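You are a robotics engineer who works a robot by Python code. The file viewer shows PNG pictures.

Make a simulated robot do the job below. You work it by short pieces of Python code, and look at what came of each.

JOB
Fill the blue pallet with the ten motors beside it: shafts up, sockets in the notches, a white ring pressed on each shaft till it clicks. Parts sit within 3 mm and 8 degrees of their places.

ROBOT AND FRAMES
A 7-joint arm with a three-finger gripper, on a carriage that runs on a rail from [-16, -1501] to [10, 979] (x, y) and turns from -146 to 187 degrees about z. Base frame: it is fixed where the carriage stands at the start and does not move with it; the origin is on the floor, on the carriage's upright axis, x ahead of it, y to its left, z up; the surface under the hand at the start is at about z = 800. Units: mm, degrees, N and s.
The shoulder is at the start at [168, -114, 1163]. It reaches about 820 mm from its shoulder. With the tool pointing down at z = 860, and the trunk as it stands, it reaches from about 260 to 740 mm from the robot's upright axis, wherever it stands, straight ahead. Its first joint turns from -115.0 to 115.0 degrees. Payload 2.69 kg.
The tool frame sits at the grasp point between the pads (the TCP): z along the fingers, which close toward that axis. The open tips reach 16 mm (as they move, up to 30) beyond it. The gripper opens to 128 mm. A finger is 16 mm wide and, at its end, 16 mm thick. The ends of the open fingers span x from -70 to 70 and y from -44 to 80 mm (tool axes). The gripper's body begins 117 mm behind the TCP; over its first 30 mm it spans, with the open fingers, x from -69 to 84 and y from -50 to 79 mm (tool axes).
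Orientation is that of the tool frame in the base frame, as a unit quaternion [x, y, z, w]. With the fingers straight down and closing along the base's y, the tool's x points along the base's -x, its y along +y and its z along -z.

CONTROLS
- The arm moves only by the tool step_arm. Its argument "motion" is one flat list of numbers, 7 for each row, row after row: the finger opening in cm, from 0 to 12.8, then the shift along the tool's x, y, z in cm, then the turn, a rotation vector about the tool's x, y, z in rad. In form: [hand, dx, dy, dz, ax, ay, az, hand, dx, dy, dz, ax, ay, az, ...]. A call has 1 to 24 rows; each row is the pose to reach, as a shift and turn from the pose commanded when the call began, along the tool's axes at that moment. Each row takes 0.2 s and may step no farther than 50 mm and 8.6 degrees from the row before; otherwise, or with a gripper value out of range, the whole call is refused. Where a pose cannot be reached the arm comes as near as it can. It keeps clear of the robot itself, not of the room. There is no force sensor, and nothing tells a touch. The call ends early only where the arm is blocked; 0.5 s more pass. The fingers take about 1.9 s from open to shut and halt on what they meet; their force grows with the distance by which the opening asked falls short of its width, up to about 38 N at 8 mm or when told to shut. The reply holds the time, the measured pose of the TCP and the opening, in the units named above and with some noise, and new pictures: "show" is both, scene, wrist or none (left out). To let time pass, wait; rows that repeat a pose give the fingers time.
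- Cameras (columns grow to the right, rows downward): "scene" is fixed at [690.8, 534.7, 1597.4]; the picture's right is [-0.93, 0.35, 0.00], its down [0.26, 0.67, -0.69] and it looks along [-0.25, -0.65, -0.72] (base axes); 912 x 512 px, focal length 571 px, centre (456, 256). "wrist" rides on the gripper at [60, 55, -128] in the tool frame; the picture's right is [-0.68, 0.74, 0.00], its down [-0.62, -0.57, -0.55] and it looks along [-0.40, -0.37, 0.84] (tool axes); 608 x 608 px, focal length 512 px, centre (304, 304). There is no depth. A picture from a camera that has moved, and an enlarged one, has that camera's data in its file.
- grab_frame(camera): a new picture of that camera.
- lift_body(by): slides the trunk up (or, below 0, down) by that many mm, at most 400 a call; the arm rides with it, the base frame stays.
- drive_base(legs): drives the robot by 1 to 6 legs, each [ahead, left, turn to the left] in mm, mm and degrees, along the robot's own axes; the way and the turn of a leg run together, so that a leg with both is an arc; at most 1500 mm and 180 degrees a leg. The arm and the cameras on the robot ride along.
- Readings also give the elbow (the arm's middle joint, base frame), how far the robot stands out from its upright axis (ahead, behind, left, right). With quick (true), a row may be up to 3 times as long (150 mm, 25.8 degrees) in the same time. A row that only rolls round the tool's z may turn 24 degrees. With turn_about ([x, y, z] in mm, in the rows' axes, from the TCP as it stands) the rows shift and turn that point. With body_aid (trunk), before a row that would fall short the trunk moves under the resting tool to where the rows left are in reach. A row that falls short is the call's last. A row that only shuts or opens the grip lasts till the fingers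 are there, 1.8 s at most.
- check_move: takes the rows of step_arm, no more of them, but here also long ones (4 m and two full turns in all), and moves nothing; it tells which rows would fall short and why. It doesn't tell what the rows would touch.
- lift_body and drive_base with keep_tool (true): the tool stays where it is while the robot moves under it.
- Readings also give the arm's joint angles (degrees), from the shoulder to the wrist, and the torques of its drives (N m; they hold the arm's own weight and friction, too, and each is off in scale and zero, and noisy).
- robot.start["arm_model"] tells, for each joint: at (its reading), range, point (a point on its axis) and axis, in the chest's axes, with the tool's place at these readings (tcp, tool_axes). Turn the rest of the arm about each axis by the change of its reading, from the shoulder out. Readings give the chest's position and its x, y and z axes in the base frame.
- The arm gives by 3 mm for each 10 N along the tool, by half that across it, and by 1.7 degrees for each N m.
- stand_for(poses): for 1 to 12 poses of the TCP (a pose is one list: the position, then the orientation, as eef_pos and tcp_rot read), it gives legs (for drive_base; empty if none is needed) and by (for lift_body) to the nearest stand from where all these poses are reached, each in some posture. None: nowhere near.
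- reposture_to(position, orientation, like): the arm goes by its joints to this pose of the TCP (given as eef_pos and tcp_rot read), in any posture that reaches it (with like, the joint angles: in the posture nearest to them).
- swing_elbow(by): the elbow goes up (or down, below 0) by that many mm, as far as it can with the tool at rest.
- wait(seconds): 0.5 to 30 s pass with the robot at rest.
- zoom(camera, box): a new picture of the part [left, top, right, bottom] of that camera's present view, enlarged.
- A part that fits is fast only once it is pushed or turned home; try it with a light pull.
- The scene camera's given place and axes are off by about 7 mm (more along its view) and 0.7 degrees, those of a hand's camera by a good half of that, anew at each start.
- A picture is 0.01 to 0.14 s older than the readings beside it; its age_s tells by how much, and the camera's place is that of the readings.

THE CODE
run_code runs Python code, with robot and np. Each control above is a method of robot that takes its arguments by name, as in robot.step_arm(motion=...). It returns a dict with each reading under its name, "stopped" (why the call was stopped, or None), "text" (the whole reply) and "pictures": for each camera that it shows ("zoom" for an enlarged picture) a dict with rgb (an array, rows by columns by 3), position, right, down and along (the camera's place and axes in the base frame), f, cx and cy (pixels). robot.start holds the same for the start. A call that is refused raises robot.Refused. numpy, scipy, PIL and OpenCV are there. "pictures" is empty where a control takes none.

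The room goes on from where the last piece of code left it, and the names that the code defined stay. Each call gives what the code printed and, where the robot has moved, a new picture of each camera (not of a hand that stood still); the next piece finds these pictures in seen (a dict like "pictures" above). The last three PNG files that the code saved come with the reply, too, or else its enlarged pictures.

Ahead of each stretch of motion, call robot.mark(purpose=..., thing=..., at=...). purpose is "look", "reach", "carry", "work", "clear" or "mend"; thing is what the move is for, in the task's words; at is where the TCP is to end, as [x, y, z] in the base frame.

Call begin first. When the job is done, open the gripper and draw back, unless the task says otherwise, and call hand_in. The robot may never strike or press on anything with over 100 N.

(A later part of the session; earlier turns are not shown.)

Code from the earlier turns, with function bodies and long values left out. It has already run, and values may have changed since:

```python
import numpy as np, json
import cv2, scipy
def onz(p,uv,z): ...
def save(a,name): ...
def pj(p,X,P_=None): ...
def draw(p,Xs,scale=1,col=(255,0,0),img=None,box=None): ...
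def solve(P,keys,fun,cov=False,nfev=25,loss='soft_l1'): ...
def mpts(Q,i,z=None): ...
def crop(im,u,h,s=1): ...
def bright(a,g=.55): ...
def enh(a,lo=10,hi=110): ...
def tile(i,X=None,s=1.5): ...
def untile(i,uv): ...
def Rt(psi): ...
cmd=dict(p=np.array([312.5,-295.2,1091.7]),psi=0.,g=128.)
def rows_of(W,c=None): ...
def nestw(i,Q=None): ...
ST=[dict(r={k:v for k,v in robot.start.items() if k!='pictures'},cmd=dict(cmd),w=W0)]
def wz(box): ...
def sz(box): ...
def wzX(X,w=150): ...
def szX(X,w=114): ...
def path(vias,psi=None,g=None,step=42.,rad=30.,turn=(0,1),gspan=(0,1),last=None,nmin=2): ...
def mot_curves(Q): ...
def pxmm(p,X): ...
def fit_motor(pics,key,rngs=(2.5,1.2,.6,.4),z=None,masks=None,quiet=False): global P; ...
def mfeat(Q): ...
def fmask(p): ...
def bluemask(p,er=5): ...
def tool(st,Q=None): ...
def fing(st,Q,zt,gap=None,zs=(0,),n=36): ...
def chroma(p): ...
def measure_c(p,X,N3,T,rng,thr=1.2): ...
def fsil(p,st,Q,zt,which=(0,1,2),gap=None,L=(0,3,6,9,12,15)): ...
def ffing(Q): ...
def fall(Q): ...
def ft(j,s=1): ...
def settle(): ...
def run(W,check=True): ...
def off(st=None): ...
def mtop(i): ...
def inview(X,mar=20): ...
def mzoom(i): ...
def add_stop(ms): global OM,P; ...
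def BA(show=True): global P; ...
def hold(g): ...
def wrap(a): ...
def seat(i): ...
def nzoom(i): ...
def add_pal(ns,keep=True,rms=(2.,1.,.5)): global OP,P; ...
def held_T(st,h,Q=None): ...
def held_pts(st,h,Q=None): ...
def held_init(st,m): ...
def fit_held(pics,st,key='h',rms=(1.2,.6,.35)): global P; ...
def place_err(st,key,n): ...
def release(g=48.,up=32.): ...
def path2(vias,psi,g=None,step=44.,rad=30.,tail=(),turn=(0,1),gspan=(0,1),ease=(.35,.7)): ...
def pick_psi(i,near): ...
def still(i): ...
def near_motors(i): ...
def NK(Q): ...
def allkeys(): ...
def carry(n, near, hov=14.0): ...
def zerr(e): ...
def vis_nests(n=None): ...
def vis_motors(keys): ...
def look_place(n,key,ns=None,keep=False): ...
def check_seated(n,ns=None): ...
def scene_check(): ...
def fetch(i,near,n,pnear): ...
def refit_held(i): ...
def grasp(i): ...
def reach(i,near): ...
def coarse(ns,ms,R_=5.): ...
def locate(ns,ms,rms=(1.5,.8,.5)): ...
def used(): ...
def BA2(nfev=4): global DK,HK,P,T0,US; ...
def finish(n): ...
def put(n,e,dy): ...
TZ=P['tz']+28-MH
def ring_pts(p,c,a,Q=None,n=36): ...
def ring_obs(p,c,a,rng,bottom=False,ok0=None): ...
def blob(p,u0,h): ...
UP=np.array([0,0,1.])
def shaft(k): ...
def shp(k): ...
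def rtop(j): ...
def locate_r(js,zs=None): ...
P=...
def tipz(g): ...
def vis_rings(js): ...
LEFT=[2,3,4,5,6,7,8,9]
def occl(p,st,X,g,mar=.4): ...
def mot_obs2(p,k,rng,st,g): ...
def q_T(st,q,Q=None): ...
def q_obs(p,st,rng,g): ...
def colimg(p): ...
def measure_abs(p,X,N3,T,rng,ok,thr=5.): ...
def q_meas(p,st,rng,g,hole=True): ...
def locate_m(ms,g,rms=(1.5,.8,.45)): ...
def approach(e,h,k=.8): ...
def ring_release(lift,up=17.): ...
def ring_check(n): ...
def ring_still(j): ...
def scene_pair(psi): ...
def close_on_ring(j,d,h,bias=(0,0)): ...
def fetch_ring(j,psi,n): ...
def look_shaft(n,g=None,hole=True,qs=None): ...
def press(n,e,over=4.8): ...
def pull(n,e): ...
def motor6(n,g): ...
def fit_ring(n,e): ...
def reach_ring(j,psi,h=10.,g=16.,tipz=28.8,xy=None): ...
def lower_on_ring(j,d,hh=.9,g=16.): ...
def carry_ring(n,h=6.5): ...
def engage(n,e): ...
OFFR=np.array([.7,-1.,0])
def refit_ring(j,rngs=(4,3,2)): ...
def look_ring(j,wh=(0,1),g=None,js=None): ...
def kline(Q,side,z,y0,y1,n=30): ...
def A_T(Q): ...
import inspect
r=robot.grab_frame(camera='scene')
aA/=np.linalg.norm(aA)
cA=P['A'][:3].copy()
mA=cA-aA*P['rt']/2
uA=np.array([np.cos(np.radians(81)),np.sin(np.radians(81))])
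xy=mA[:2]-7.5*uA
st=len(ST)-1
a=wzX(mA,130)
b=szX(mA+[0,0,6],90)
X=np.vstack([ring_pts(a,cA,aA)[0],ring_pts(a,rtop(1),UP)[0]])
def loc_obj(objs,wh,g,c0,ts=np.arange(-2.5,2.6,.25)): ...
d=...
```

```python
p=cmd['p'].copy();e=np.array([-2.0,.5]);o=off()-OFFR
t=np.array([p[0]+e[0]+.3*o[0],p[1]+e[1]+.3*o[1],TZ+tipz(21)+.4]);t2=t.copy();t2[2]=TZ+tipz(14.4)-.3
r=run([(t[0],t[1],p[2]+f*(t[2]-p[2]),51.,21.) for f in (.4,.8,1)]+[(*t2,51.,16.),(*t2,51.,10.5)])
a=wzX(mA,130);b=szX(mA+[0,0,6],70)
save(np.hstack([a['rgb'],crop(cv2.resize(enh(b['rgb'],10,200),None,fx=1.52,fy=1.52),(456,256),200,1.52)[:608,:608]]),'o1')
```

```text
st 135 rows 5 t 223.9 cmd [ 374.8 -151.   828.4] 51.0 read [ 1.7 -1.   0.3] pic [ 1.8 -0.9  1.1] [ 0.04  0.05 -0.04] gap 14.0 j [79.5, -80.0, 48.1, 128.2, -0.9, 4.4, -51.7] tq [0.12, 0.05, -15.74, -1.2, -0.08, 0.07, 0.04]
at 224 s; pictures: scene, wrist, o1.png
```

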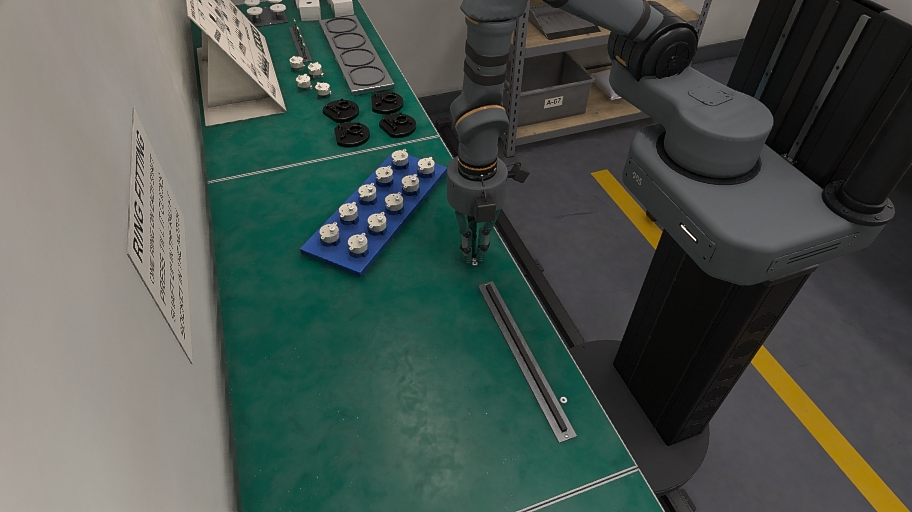

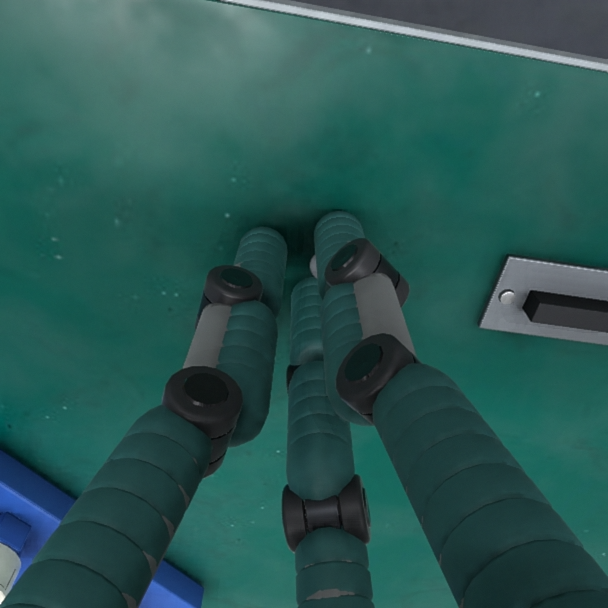

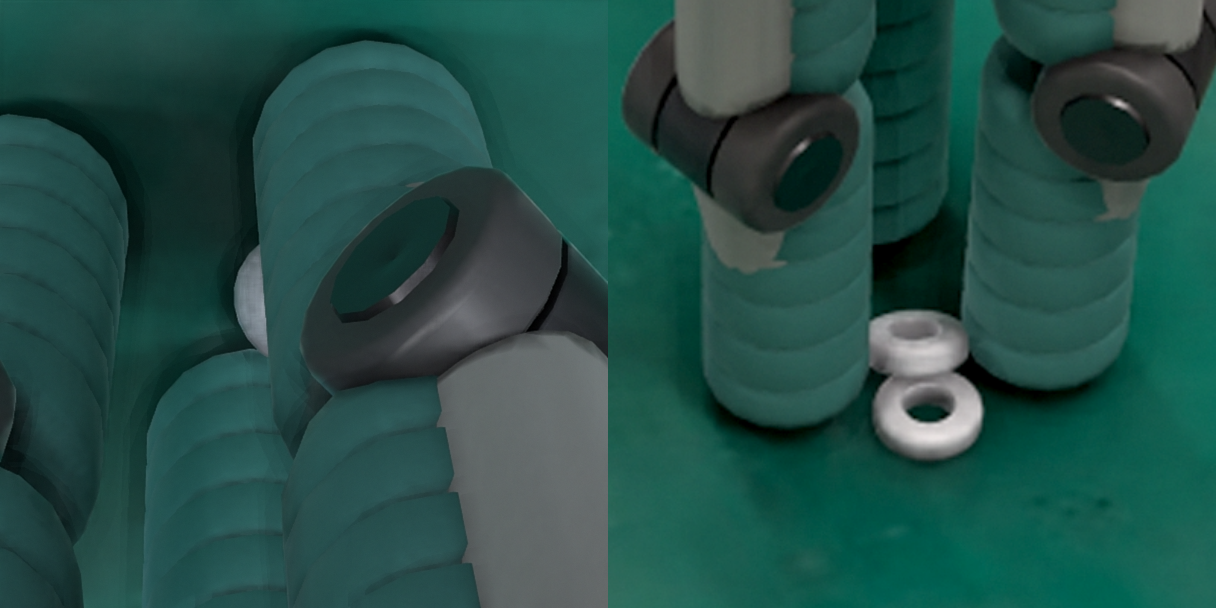

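```python
p=cmd['p'].copy();u3=np.r_[uA,0]
robot.mark(purpose='work',thing='ring',at=list(p-12*u3+OFFR))
r=run([(*(p-s*u3+[0,0,z]),51.,10.5) for s,z in ((3.5,.4),(9,.3),(12,0))]+[(*(p-12*u3+[0,0,.7]),51.,19.5)])
b=szX(mA-12*u3+[0,0,6],70);a=wzX(mA-12*u3,130)
save(np.hstack([a['rgb'],crop(cv2.resize(enh(b['rgb'],10,200),None,fx=1.52,fy=1.52),(456,256),200,1.52)[:608,:608]]),'o1')
```

```text
st 136 rows 4 t 225.0 cmd [ 372.9 -162.9  829.1] 51.0 read [0.3 1.  1.2] pic [-0.7 -0.1  2. ] [0.05 0.09 0.03] gap 19.4 j [80.5, -78.8, 48.0, 128.2, -0.7, 4.4, -54.1] tq [-0.07, -0.11, -15.75, -0.84, -0.11, 0.03, 0.05]
at 225 s; pictures: scene, wrist, o1.png
```

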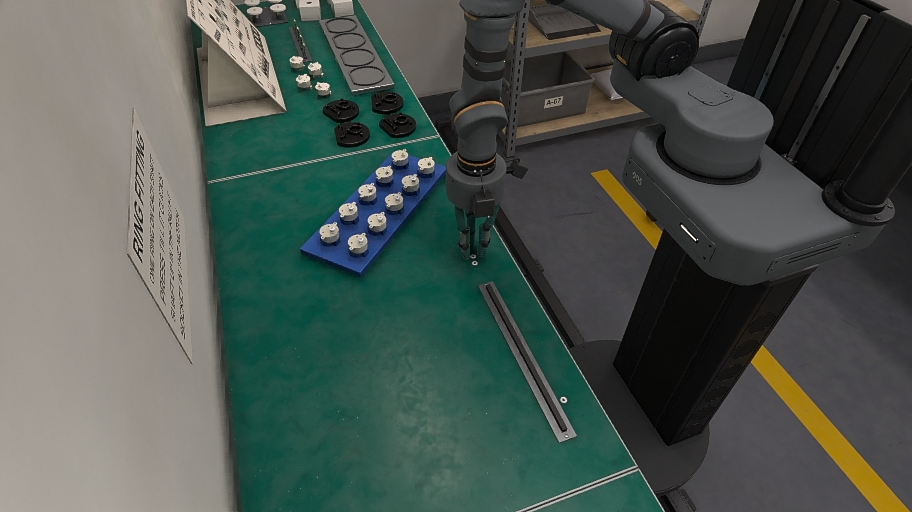

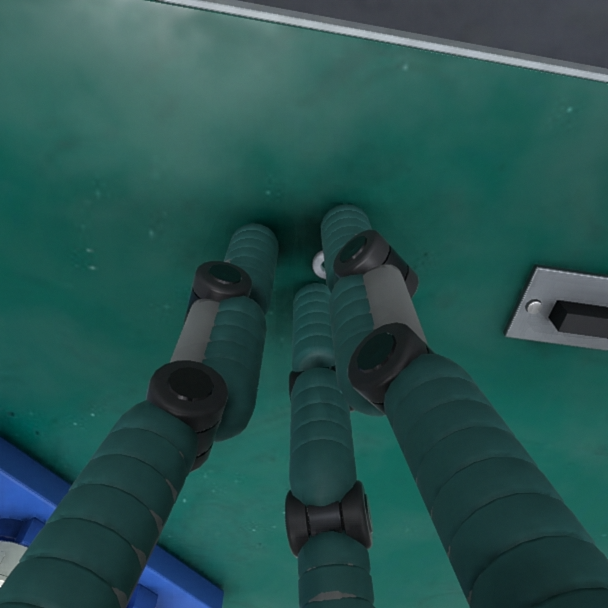

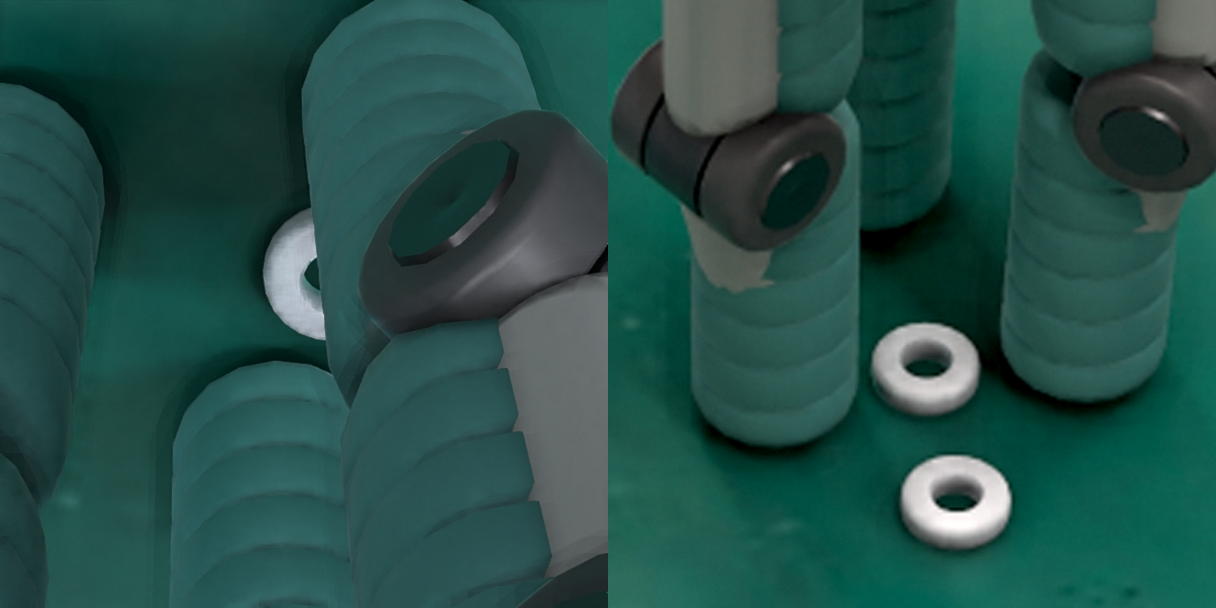

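```python
b=szX(mA-12*u3+[0,0,6],70)
P['r0']=onz(b,np.array([456+(927-608-304)/1.52,256+(358-304)/1.52]),TZ+P['rt'])[:2];print(P['r0'])
refit_ring(0,(6,4,3,2));refit_ring(1)
LEFT[:]=[0,1,8]
d,h=loc_obj([(rtop(0),UP)],scene_pair(51),19.8,rtop(0))
print(np.linalg.norm(P['r0']-P['r1']))
```

```text
[ 375.109 -154.994]
ring 0 [ 375.3  -155.02] 56 0.3
ring 1 [ 379.16 -137.84] 59 0.43
  ring-tool [1.4  7.99] tips above table 0.84 off [ 0.98 -0.16  0.95] [16] 46 0.4 [ 1.61 -0.06 -1.04  0.39 -0.1   0.16]
17.61462471600896
at 225 s; pictures: o1.png
```

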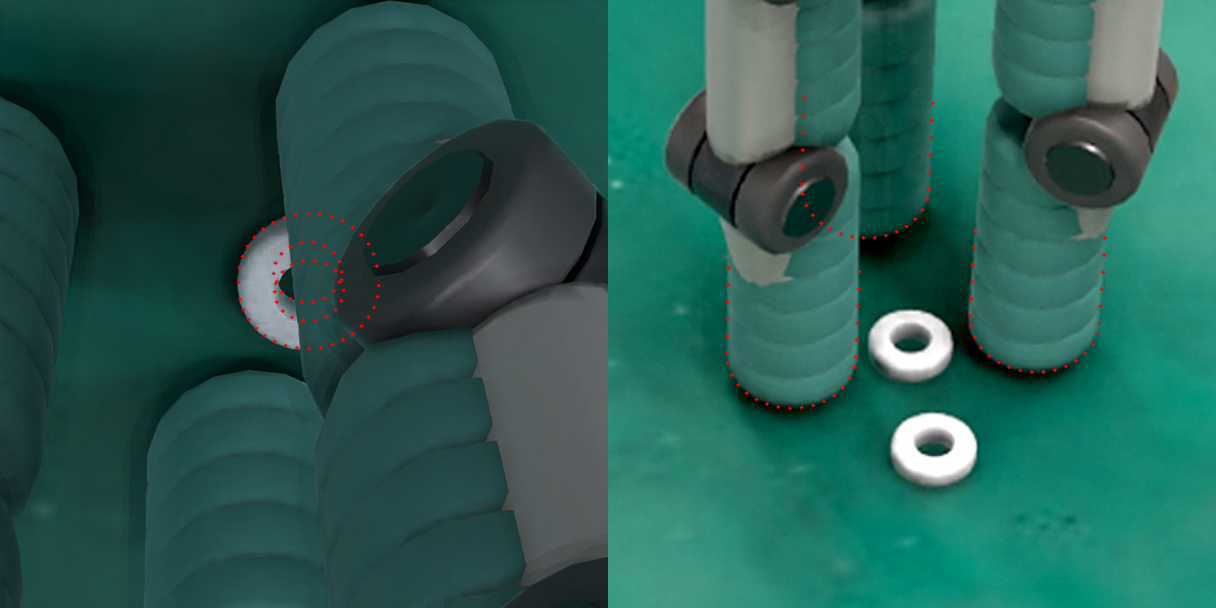

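```python
p=cmd['p'].copy();o=off()-OFFR;t=p+[d[0]+.3*o[0],d[1]+.7*o[1],.1]
robot.mark(purpose='reach',thing='ring',at=[*P['r0'],TZ+tipz(10)])
run([(*(p+(t-p)*.55),51.,19.5),(*t,51.,16.)])
d,h=look_ring(0,scene_pair(51),js=[0])
assert np.hypot(*d[:2])<2.2
close_on_ring(0,d,h)
```

```text
st 137 rows 2 t 225.8 cmd [ 374.4 -154.3  829.2] 51.0 read [ 0.1 -0.5  0.5] pic [-0.3 -0.3  0.1] [ 0.01  0.05 -0.04] gap 16.3 j [79.7, -79.6, 48.0, 128.5, -0.8, 4.2, -52.3] tq [-0.32, -0.15, -16.07, -1.3, 0.04, 0.12, -0.01] 
  stop 137 [0] [52] (np.float64(1.0), np.float64(-0.5)) [ 1.77 -0.41 -1.14  0.06  0.09  0.01] 0.23
  t 1.75 ring-tool [0.22 0.1 ] tips above table 0.87 off [ 0.68 -0.85  0.56] 46 0.5
st 138 rows 2 t 227.6 cmd [ 374.6 -154.2  827.6] 51.0 read [0.1 0.3 1.2] pic [ 0.8 -1.2 -0.1] [ 0.01  0.17 -0.08] gap 10.0 j [79.6, -79.5, 48.2, 128.3, -0.6, 4.1, -52.5] tq [0.32, -0.07, -16.08, -0.89, -0.04, 0.05, 0.02] 
  gripped: gap 10.0 q [ 0.31  0.09 25.2 ] [2.2 3. ] 45 0.41
at 228 s; pictures: scene, wrist, o1.png, o2.png
```

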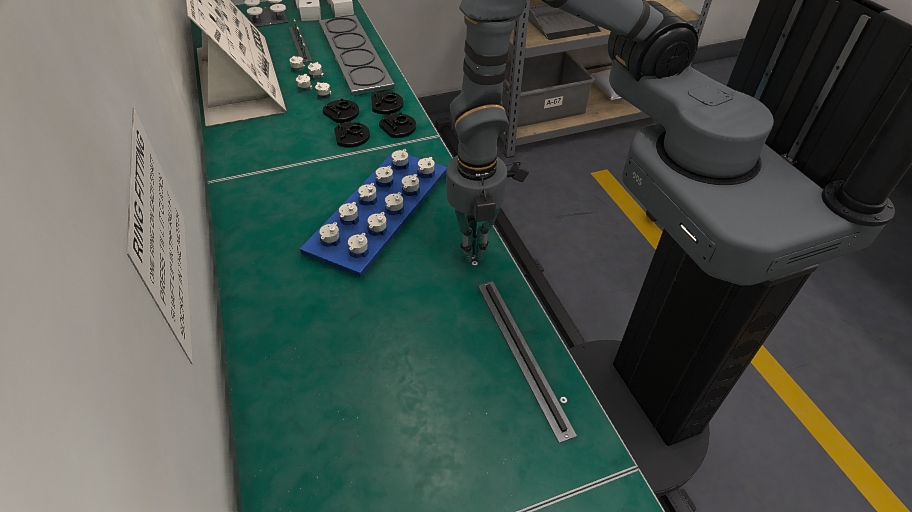

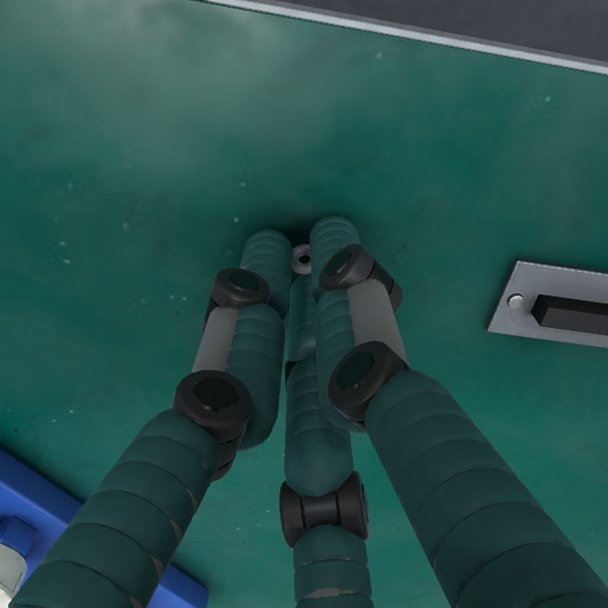

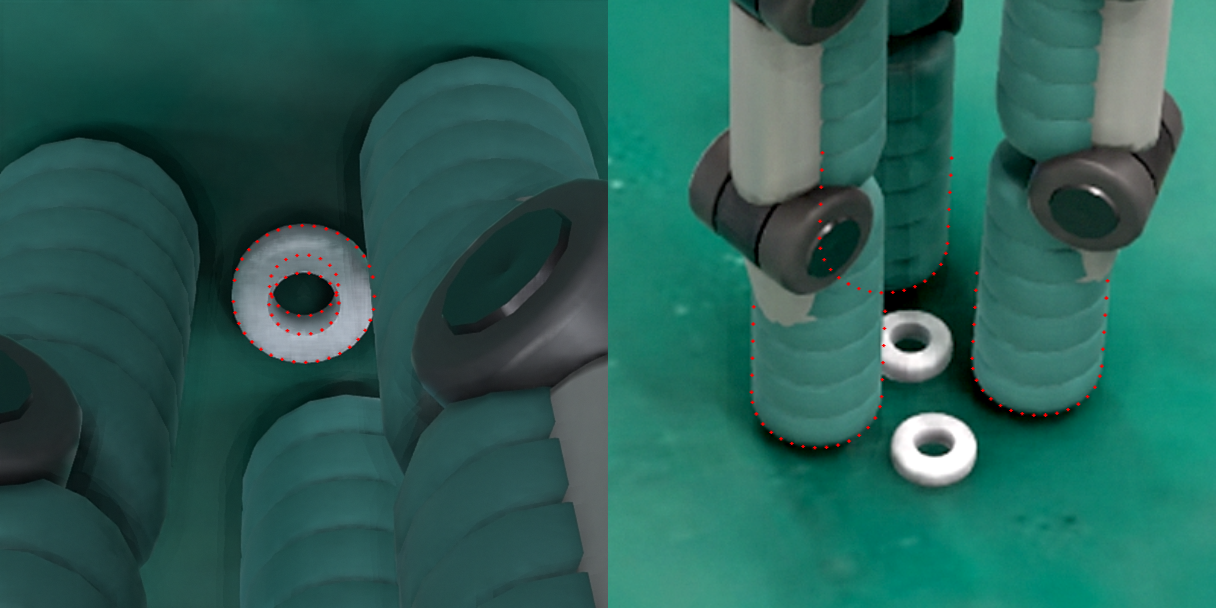

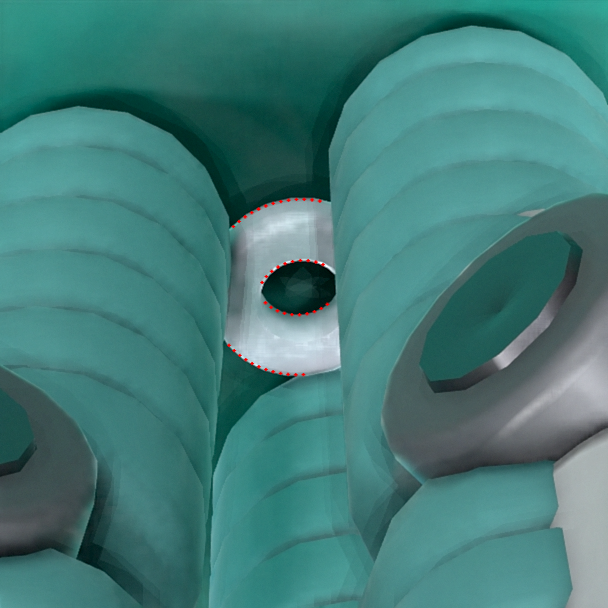

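```python
carry_ring(1);e=look_shaft(1)
```

```text
st 139 rows 11 t 230.5 cmd [ 468.  -401.2  887.4] 46.7 read [ 0.4 -0.8  0.6] pic [ 0. -1.  0.] [-0.03  0.05  0.01] gap 10.0 j [72.1, -37.2, 54.9, 82.2, -13.3, 50.0, -94.6] tq [-0.04, -0.25, -21.39, -3.97, -0.08, 0.03, 0.03] 
  stop 139 [20, 26, 27] [80, 67, 70] [-0.28 -0.03  0.54  1.19 -0.89 -0.82] 0.41
  q [ 0.18  0.01 25.69] [3.5 2.5] [44, 46, 25, 39] med 0.44 motor moved [-0.02  0.04] SHAFT-RING [ 1.19  0.65 -6.62] off [-0.13 -0.82  0.61]
at 230 s; pictures: scene, wrist, o1.png
```

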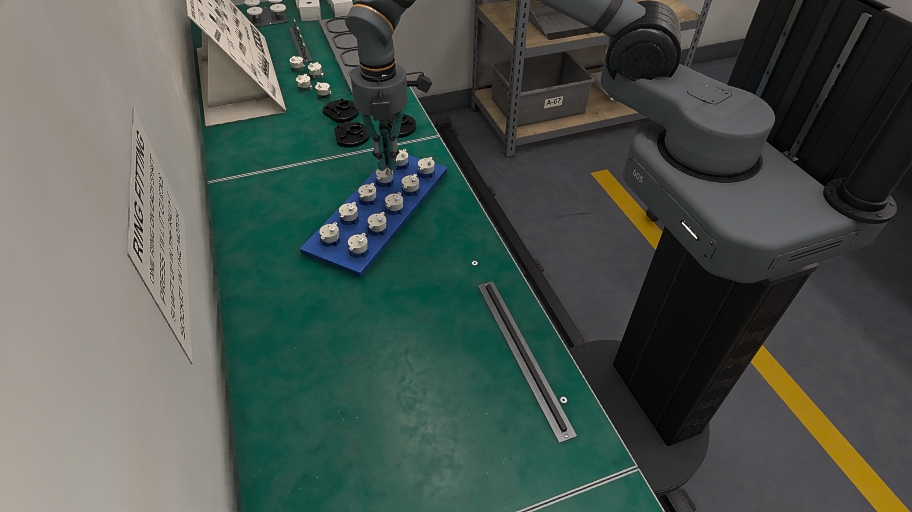

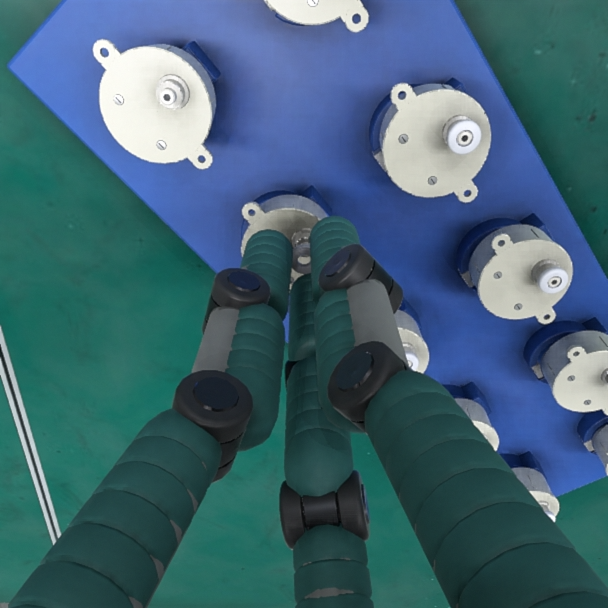

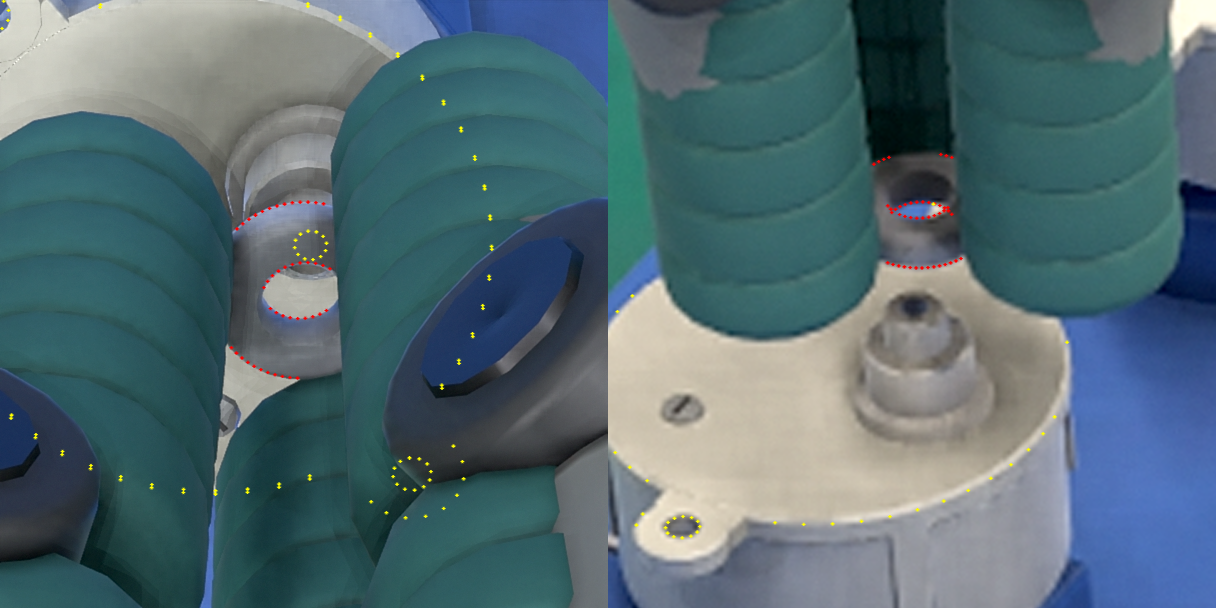

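```python
fit_ring(1,e)
```

```text
st 140 rows 2 t 231.3 cmd [ 468.8 -400.6  883.2] 46.7 read [-0.8 -0.9  0.8] pic [ 0.7 -0.4  0.8] [-0.04  0.03  0.06] gap 10.0 j [74.5, -40.4, 56.2, 80.4, -13.5, 50.6, -94.0] tq [0.53, -0.01, -21.4, -4.17, -0.07, 0.1, 0.01] 
  stop 140 [20, 26, 27] [81, 67, 70] [-0.67 -0.08 -0.3   0.77 -0.79 -1.11] 0.44
  q [ 0.15  0.04 25.69] [3.5 2.6] [44, 43, 24, 37] med 0.47 motor moved [0.01 0.02] SHAFT-RING [ 0.08 -0.47 -2.29] off [ 0.13 -0.27  0.49]
st 141 rows 2 t 231.9 cmd [ 468.7 -401.1  880.3] 46.7 read [ 1.1 -1.5 -0.9] pic [-0.2 -0.5 -0.4] [-0.12  0.11  0.04] gap 10.0 j [74.4, -40.1, 56.9, 80.0, -13.4, 50.3, -94.1] tq [0.93, -0.39, -21.78, -3.86, 0.02, -0.01, 0.06] 
  stop 141 [20, 26, 27] [80, 67, 70] [ 0.14 -1.01 -0.1   2.29 -1.79 -1.86] 0.42
  q [ 0.2  -0.02 25.74] [3.6 2.6] [24, 20, 23, 35] med 0.45 motor moved [ 0.21 -0.63] SHAFT-RING [0.21 0.34 1.5 ] off [ 0.28 -1.26 -0.35]
st 142 rows 3 t 232.8 cmd [ 468.9 -400.7  873.7] 46.7 read [ 1.4 -0.7  5. ] pic [ 1.  -0.9  3.9] [-0.1   0.03  0.04] gap 10.0 j [74.3, -40.0, 57.2, 79.9, -13.3, 49.9, -93.9] tq [0.5, -0.44, -16.77, -2.68, 0.1, -0.1, 0.04] 
  stop 142 [20, 26, 27] [81, 67, 70] [-0.63 -0.04  0.79  1.21 -0.86 -1.81] 0.42
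  q [ 0.2  -0.04 25.8 ] [4.  2.5] [23, 17, 23, 32] med 0.44 motor moved [0.2  0.65] SHAFT-RING [-0.1   0.25  2.99] off [ 0.51 -0.81  4.81]
st 143 rows 2 t 233.6 cmd [ 468.9 -400.7  881.1] 46.7 read [1.2 1.2 1.2] pic [0.9 0.4 0.7] [-0.09  0.18  0.05] gap 10.0 j [74.2, -40.1, 56.4, 80.4, -13.4, 50.3, -93.9] tq [-0.12, -0.05, -21.31, -4.37, -0.06, 0.04, 0.02] 
  stop 143 [20, 26, 27] [81, 67, 70] [-0.55 -0.25 -0.18  2.67 -1.42 -2.07] 0.43
  motor 1 shift [0.1  0.81 3.27] rot [-2.08  0.45  0.07] tip shift [0.16 1.11 3.1 ] [31, 35] 0.4 off [0.64 0.38 0.74]
  PULL: hand rose 3.34 tip rose 3.1 ring top - tip [-0.03  0.09  0.04]
st 144 rows 4 t 234.9 cmd [ 468.9 -400.7  895.2] 46.7 read [-0.8 -2.4  0.4] pic [ 0.  -0.9  0.4] [-0.08  0.12  0.  ] gap 16.3 j [74.0, -39.6, 54.7, 80.5, -14.0, 52.3, -94.7] tq [-0.31, 0.22, -21.59, -4.62, -0.13, 0.12, -0.01] 
  stop 144 [20, 26, 27, 28] [80, 67, 69, 49] [-0.09 -0.47 -0.41  0.55 -1.43 -0.77] 0.43
  motor 1 shift [-0.62 -0.13 -0.05] rot [ 0.06 -0.01  0.22] tip shift [-0.64 -0.16 -0.05] [43, 70] 0.44 off [-0.02 -1.11  0.02]
RING 1 top - tip [-0.01 -0.01  0.1 ] [93, 98] 0.8
at 235 s; pictures: scene, wrist, o1.png, o2.png, o3.png
```

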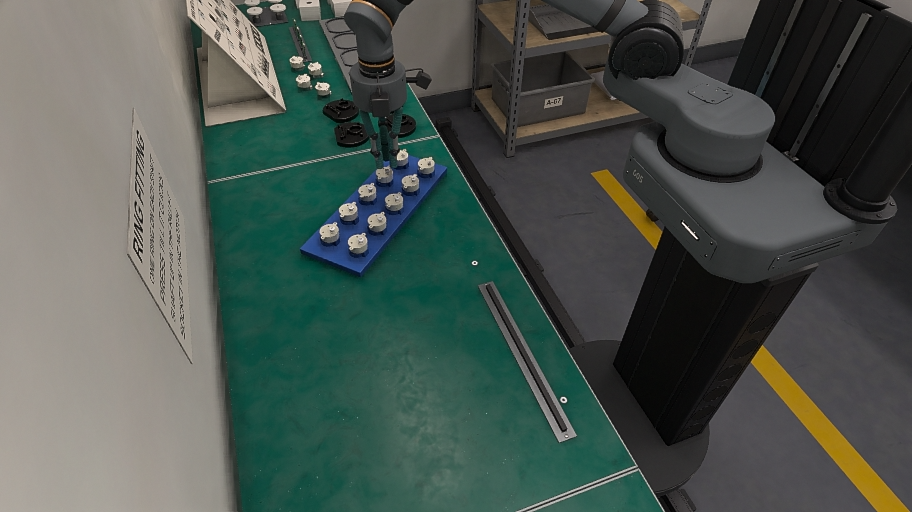

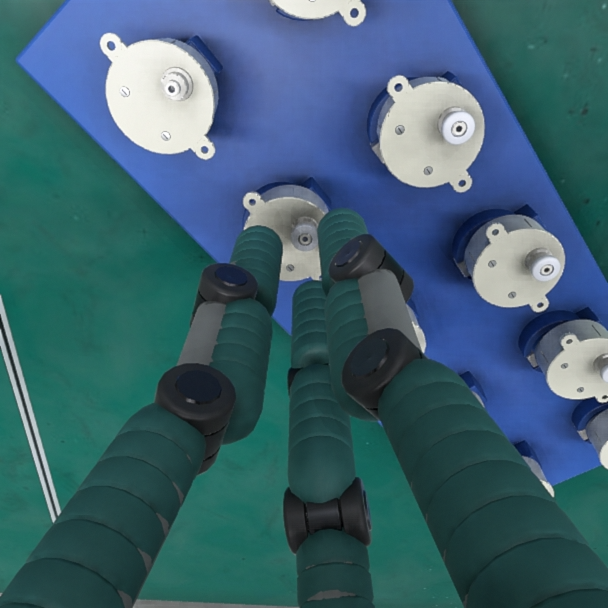

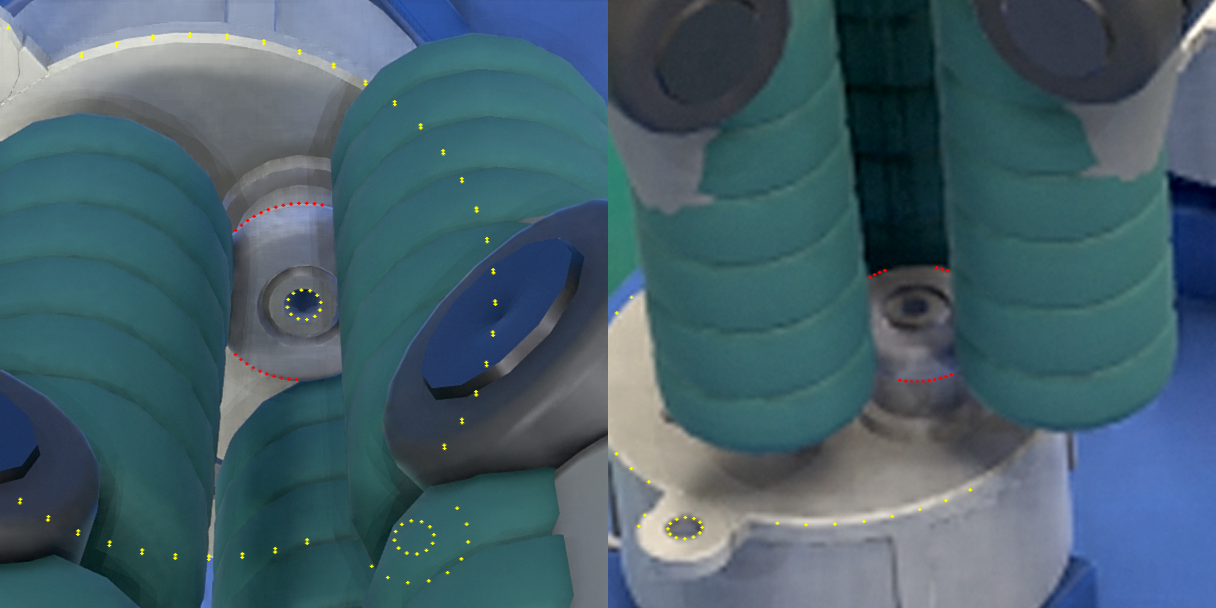

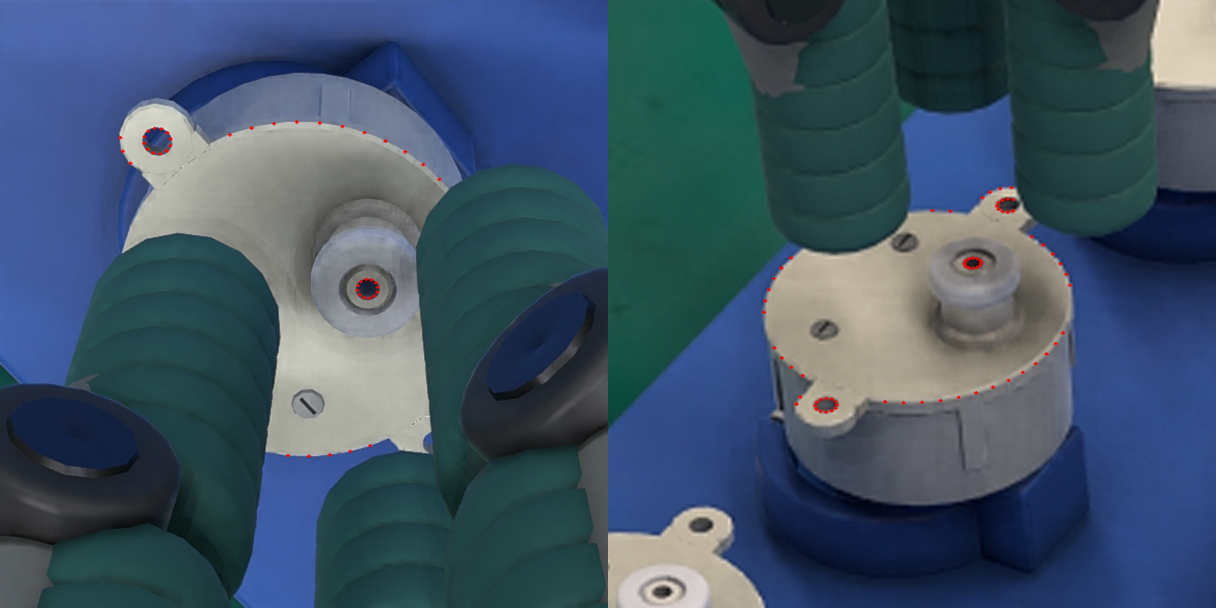

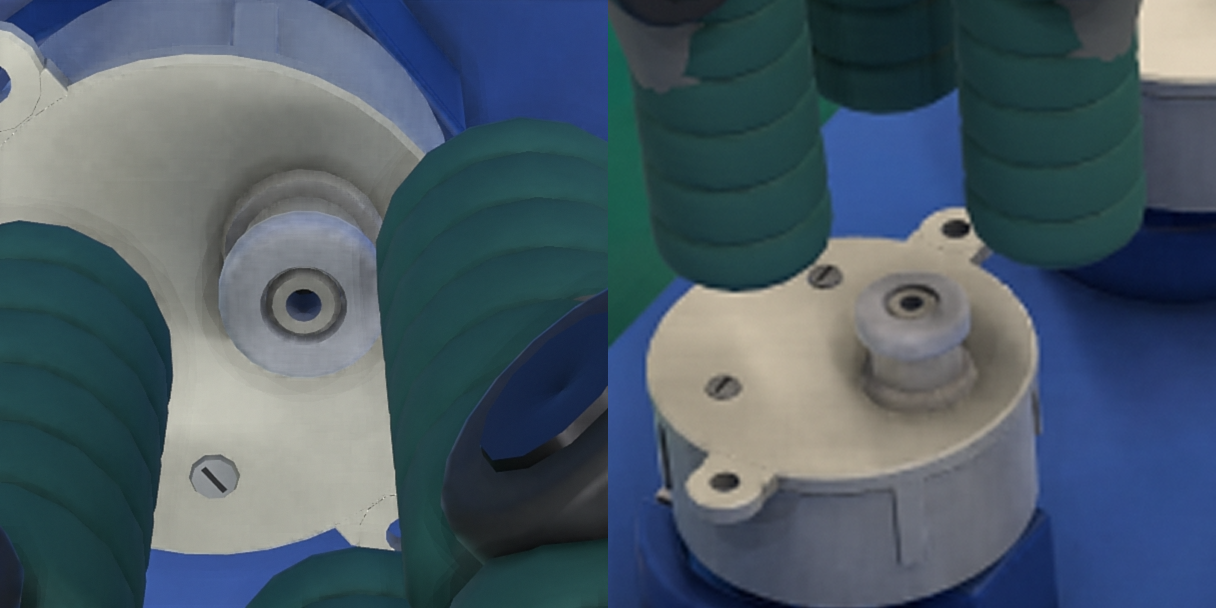

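```python
refit_ring(1)
e=fetch_ring(1,30.,0)
```

```text
ring 1 [ 379.16 -137.87] 55 0.37
st 145 rows 11 t 237.5 cmd [ 378.5 -136.9  838.9] 30.0 read [-1.5  1.1  0.5] pic [-0.6  0.6  0.8] [-0.12  0.12  0.28] gap 16.3 j [79.1, -82.8, 46.6, 128.1, -3.4, 6.2, -26.3] tq [0.92, 0.11, -16.4, -0.83, 0.03, -0.05, 0.0] 
  stop 145 [1] [53] (np.float64(1.0), np.float64(-0.5)) [ 1.92 -0.72 -1.92  0.12  0.1   0.03] 0.28
  t 2.0 ring-tool [ 0.26 -1.05] tips above table 10.6 off [0.44 0.05 0.62] 44 0.36
st 146 rows 3 t 238.4 cmd [ 378.6 -137.6  829.8] 30.0 read [-0.6  0.5  2.2] pic [-0.3  0.8  1.8] [-0.17  0.04  0.4 ] gap 16.3 j [79.2, -82.7, 48.3, 127.5, -3.2, 4.9, -26.0] tq [-0.01, 0.0, -15.87, -1.12, 0.0, -0.04, 0.04] 
  stop 146 [1] [52] (np.float64(1.0), np.float64(-0.5)) [ 1.98 -0.66 -1.52  0.11  0.09  0.02] 0.26
  t 1.75 ring-tool [-0.36 -0.53] tips above table 2.8 off [0.88 0.27 1.93] 46 0.39
st 147 rows 3 t 239.9 cmd [ 378.3 -138.1  827.6] 30.0 read [-1.2 -0.6  1.5] pic [-1.1 -0.2  2.5] [-0.13  0.01 -0.13] gap 10.3 j [80.5, -83.8, 48.9, 126.8, -3.0, 4.9, -26.1] tq [0.5, -0.23, -16.66, -0.83, 0.01, 0.0, 0.01] 
  gripped: gap 10.3 q [-0.1  -0.09 25.22] [-5.7  7.5] 46 0.33
Traceback (most recent call last):
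  File "code89", line 2, in <module>
    e=fetch_ring(1,30.,0)
  File "code66", line 26, in fetch_ring
    d,h=lower_on_ring(j,d);close_on_ring(j,d,h)
                           ~~~~~~~~~~~~~^^^^^^^
  File "code66", line 22, in close_on_ring
    assert 8.8<r['finger_gap']<11.3 and np.hypot(*P['q'][:2])<1.0 and len(i)>28 and abs(P['q'][3:]).max()<.12
           ^^^^^^^^^^^^^^^^^^^^^^^^^^^^^^^^^^^^^^^^^^^^^^^^^^^^^^^^^^^^^^^^^^^^^^^^^^^^^^^^^^^^^^^^^^^^^^^^^^
AssertionError
at 240 s; pictures: scene, wrist, o1.png, o2.png
```

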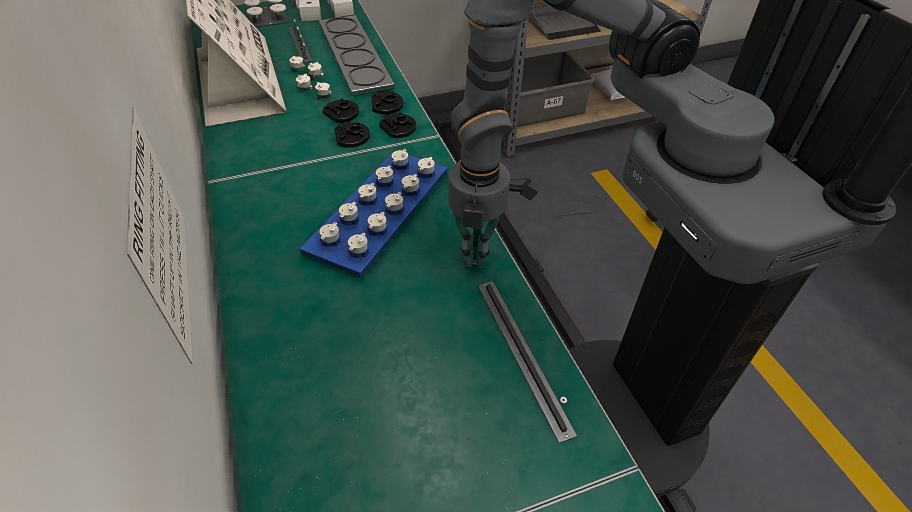

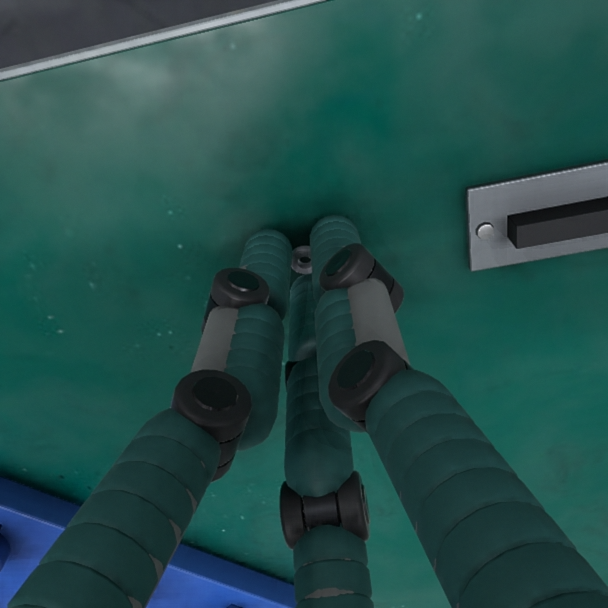

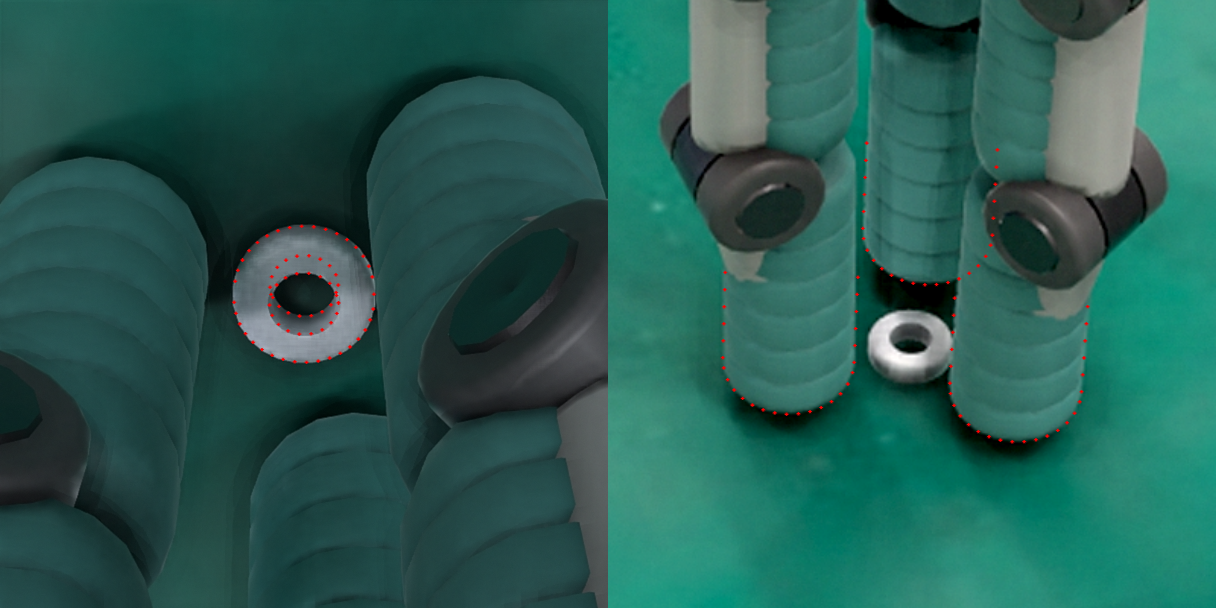

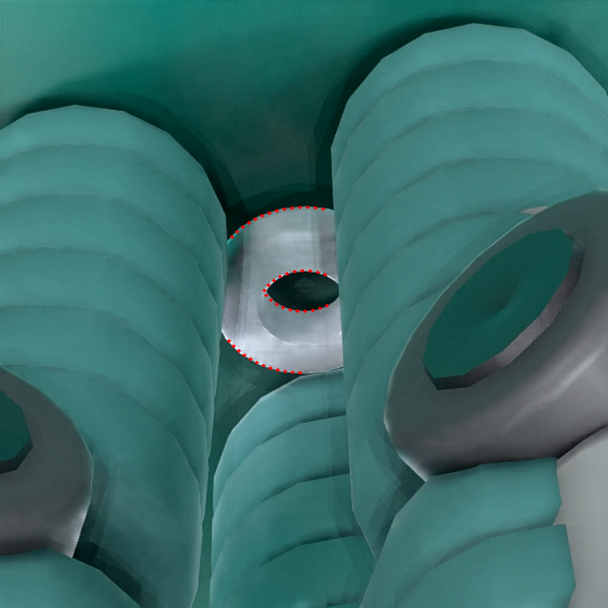

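```python
st=len(ST)-1;g=ST[st]['r']['finger_gap']+.3;key='n%d'%st;P[key]=np.array([1.9,-.7,-1.5,0,0,0.])
c,a_=q_T(st,P['q']);A=wzX(c,102);B=szX(c+[0,0,3],60);zt=tipz(g);wh=scene_pair(30)
for rm,rng in ((1.,9),(.6,6),(.35,4),(.3,3)):
    OQ=[(p,pxmm(p,c)*.1)+q_meas(p,st,max(2,rm*pxmm(p,c)),g,True) for p in (A,B)]
    i,u,n=measure_c(B,*fsil(B,st,P,zt,wh,g,L=(0,3,6,9)),rng)
    def f(Q):
        c,a=q_T(st,Q['q'],Q)
        return np.concatenate([Q[key]/[1.5,1.5,1.5,.3,.3,.3],(Q['q']-[0,0,25.5,0,0])/[.5,.5,1,.3,.3],((pj(B,fsil(B,st,Q,zt,wh,g,L=(0,3,6,9))[0][i],Q)-u)*n).sum(1)/1.5]+[((pj(p,ring_pts(p,c,a,Q,72)[0][i_],Q)-u_)*n_).sum(1)/s for p,s,i_,u_,n_ in OQ])
    Q,r=solve(P,[key,'q'],f);P.update(Q)
c,a_=q_T(st,P['q']);print(P['q'][:3],np.degrees(P['q'][3:]),c,a_,off(),[len(o[2]) for o in OQ],len(i),np.median(abs(r.fun)))
save(draw(B,np.vstack([ring_pts(B,c,a_,P,36)[0],fsil(B,st,P,zt,wh,g)[0]]),img=enh(B['rgb'],5,170)),'o1');save(enh(B['rgb'],5,170),'o2')
```

```text
[-0.158 -0.142 25.371] [-5.988  7.484] [ 377.307 -141.928  800.566] [ 0.165 -0.023  0.986] [-1.211 -3.743 -1.708] [45, 50] 42 0.4958491295028469
at 240 s; pictures: o1.png, o2.png
```

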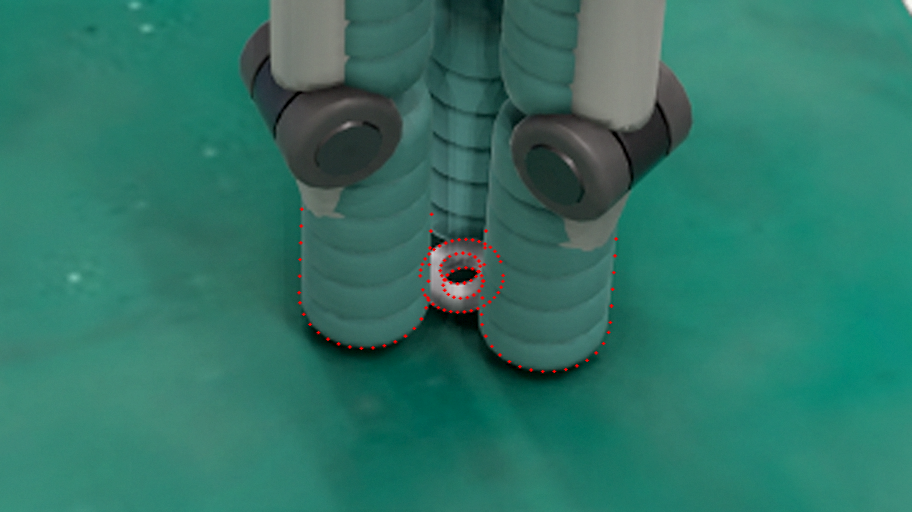

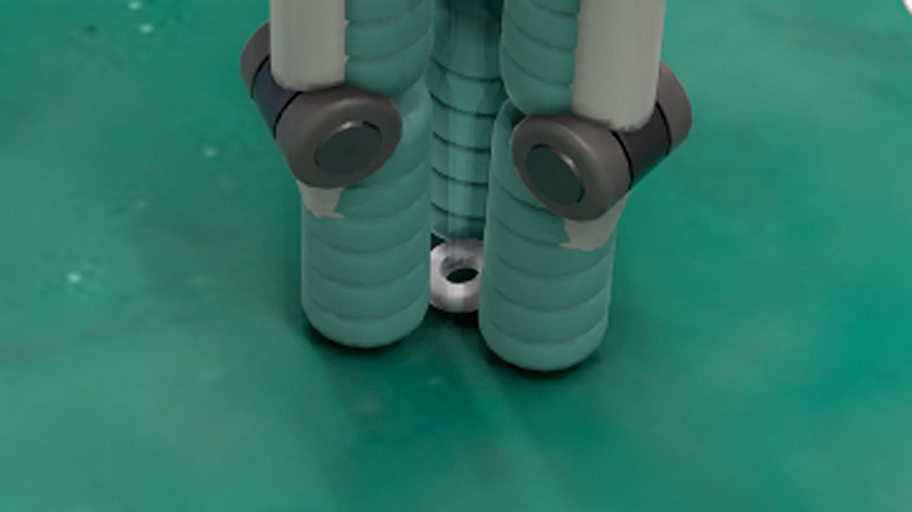

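```python
robot.mark(purpose='mend',thing='ring',at=[*P['r1'],TZ+tipz(10)])
p=cmd['p'].copy();run([(p[0],p[1],p[2]+.2,30.,15.)])
LEFT[:]=[1,8];refit_ring(1,(6,4,3,2))
d,h=look_ring(1,scene_pair(30),js=[1])
```

```text
st 148 rows 1 t 240.9 cmd [ 378.3 -138.1  827.8] 30.0 read [-1.4 -0.6  1.3] pic [-1.2 -0.2  2.5] [-0.14  0.   -0.12] gap 15.2 j [80.5, -83.8, 48.9, 126.8, -3.0, 4.9, -26.1] tq [0.35, -0.14, -16.25, -0.97, -0.04, 0.04, 0.02] 
ring 1 [ 378.38 -139.22] 56 0.49
  stop 148 [1] [52] (np.float64(1.0), np.float64(-0.5)) [ 2.14 -0.75 -2.54  0.06  0.05 -0.01] 0.27
  t 1.5 ring-tool [-0.09 -0.37] tips above table 0.39 off [ 0.16 -0.76  1.33] 46 0.42
at 241 s; pictures: scene, wrist, o1.png
```

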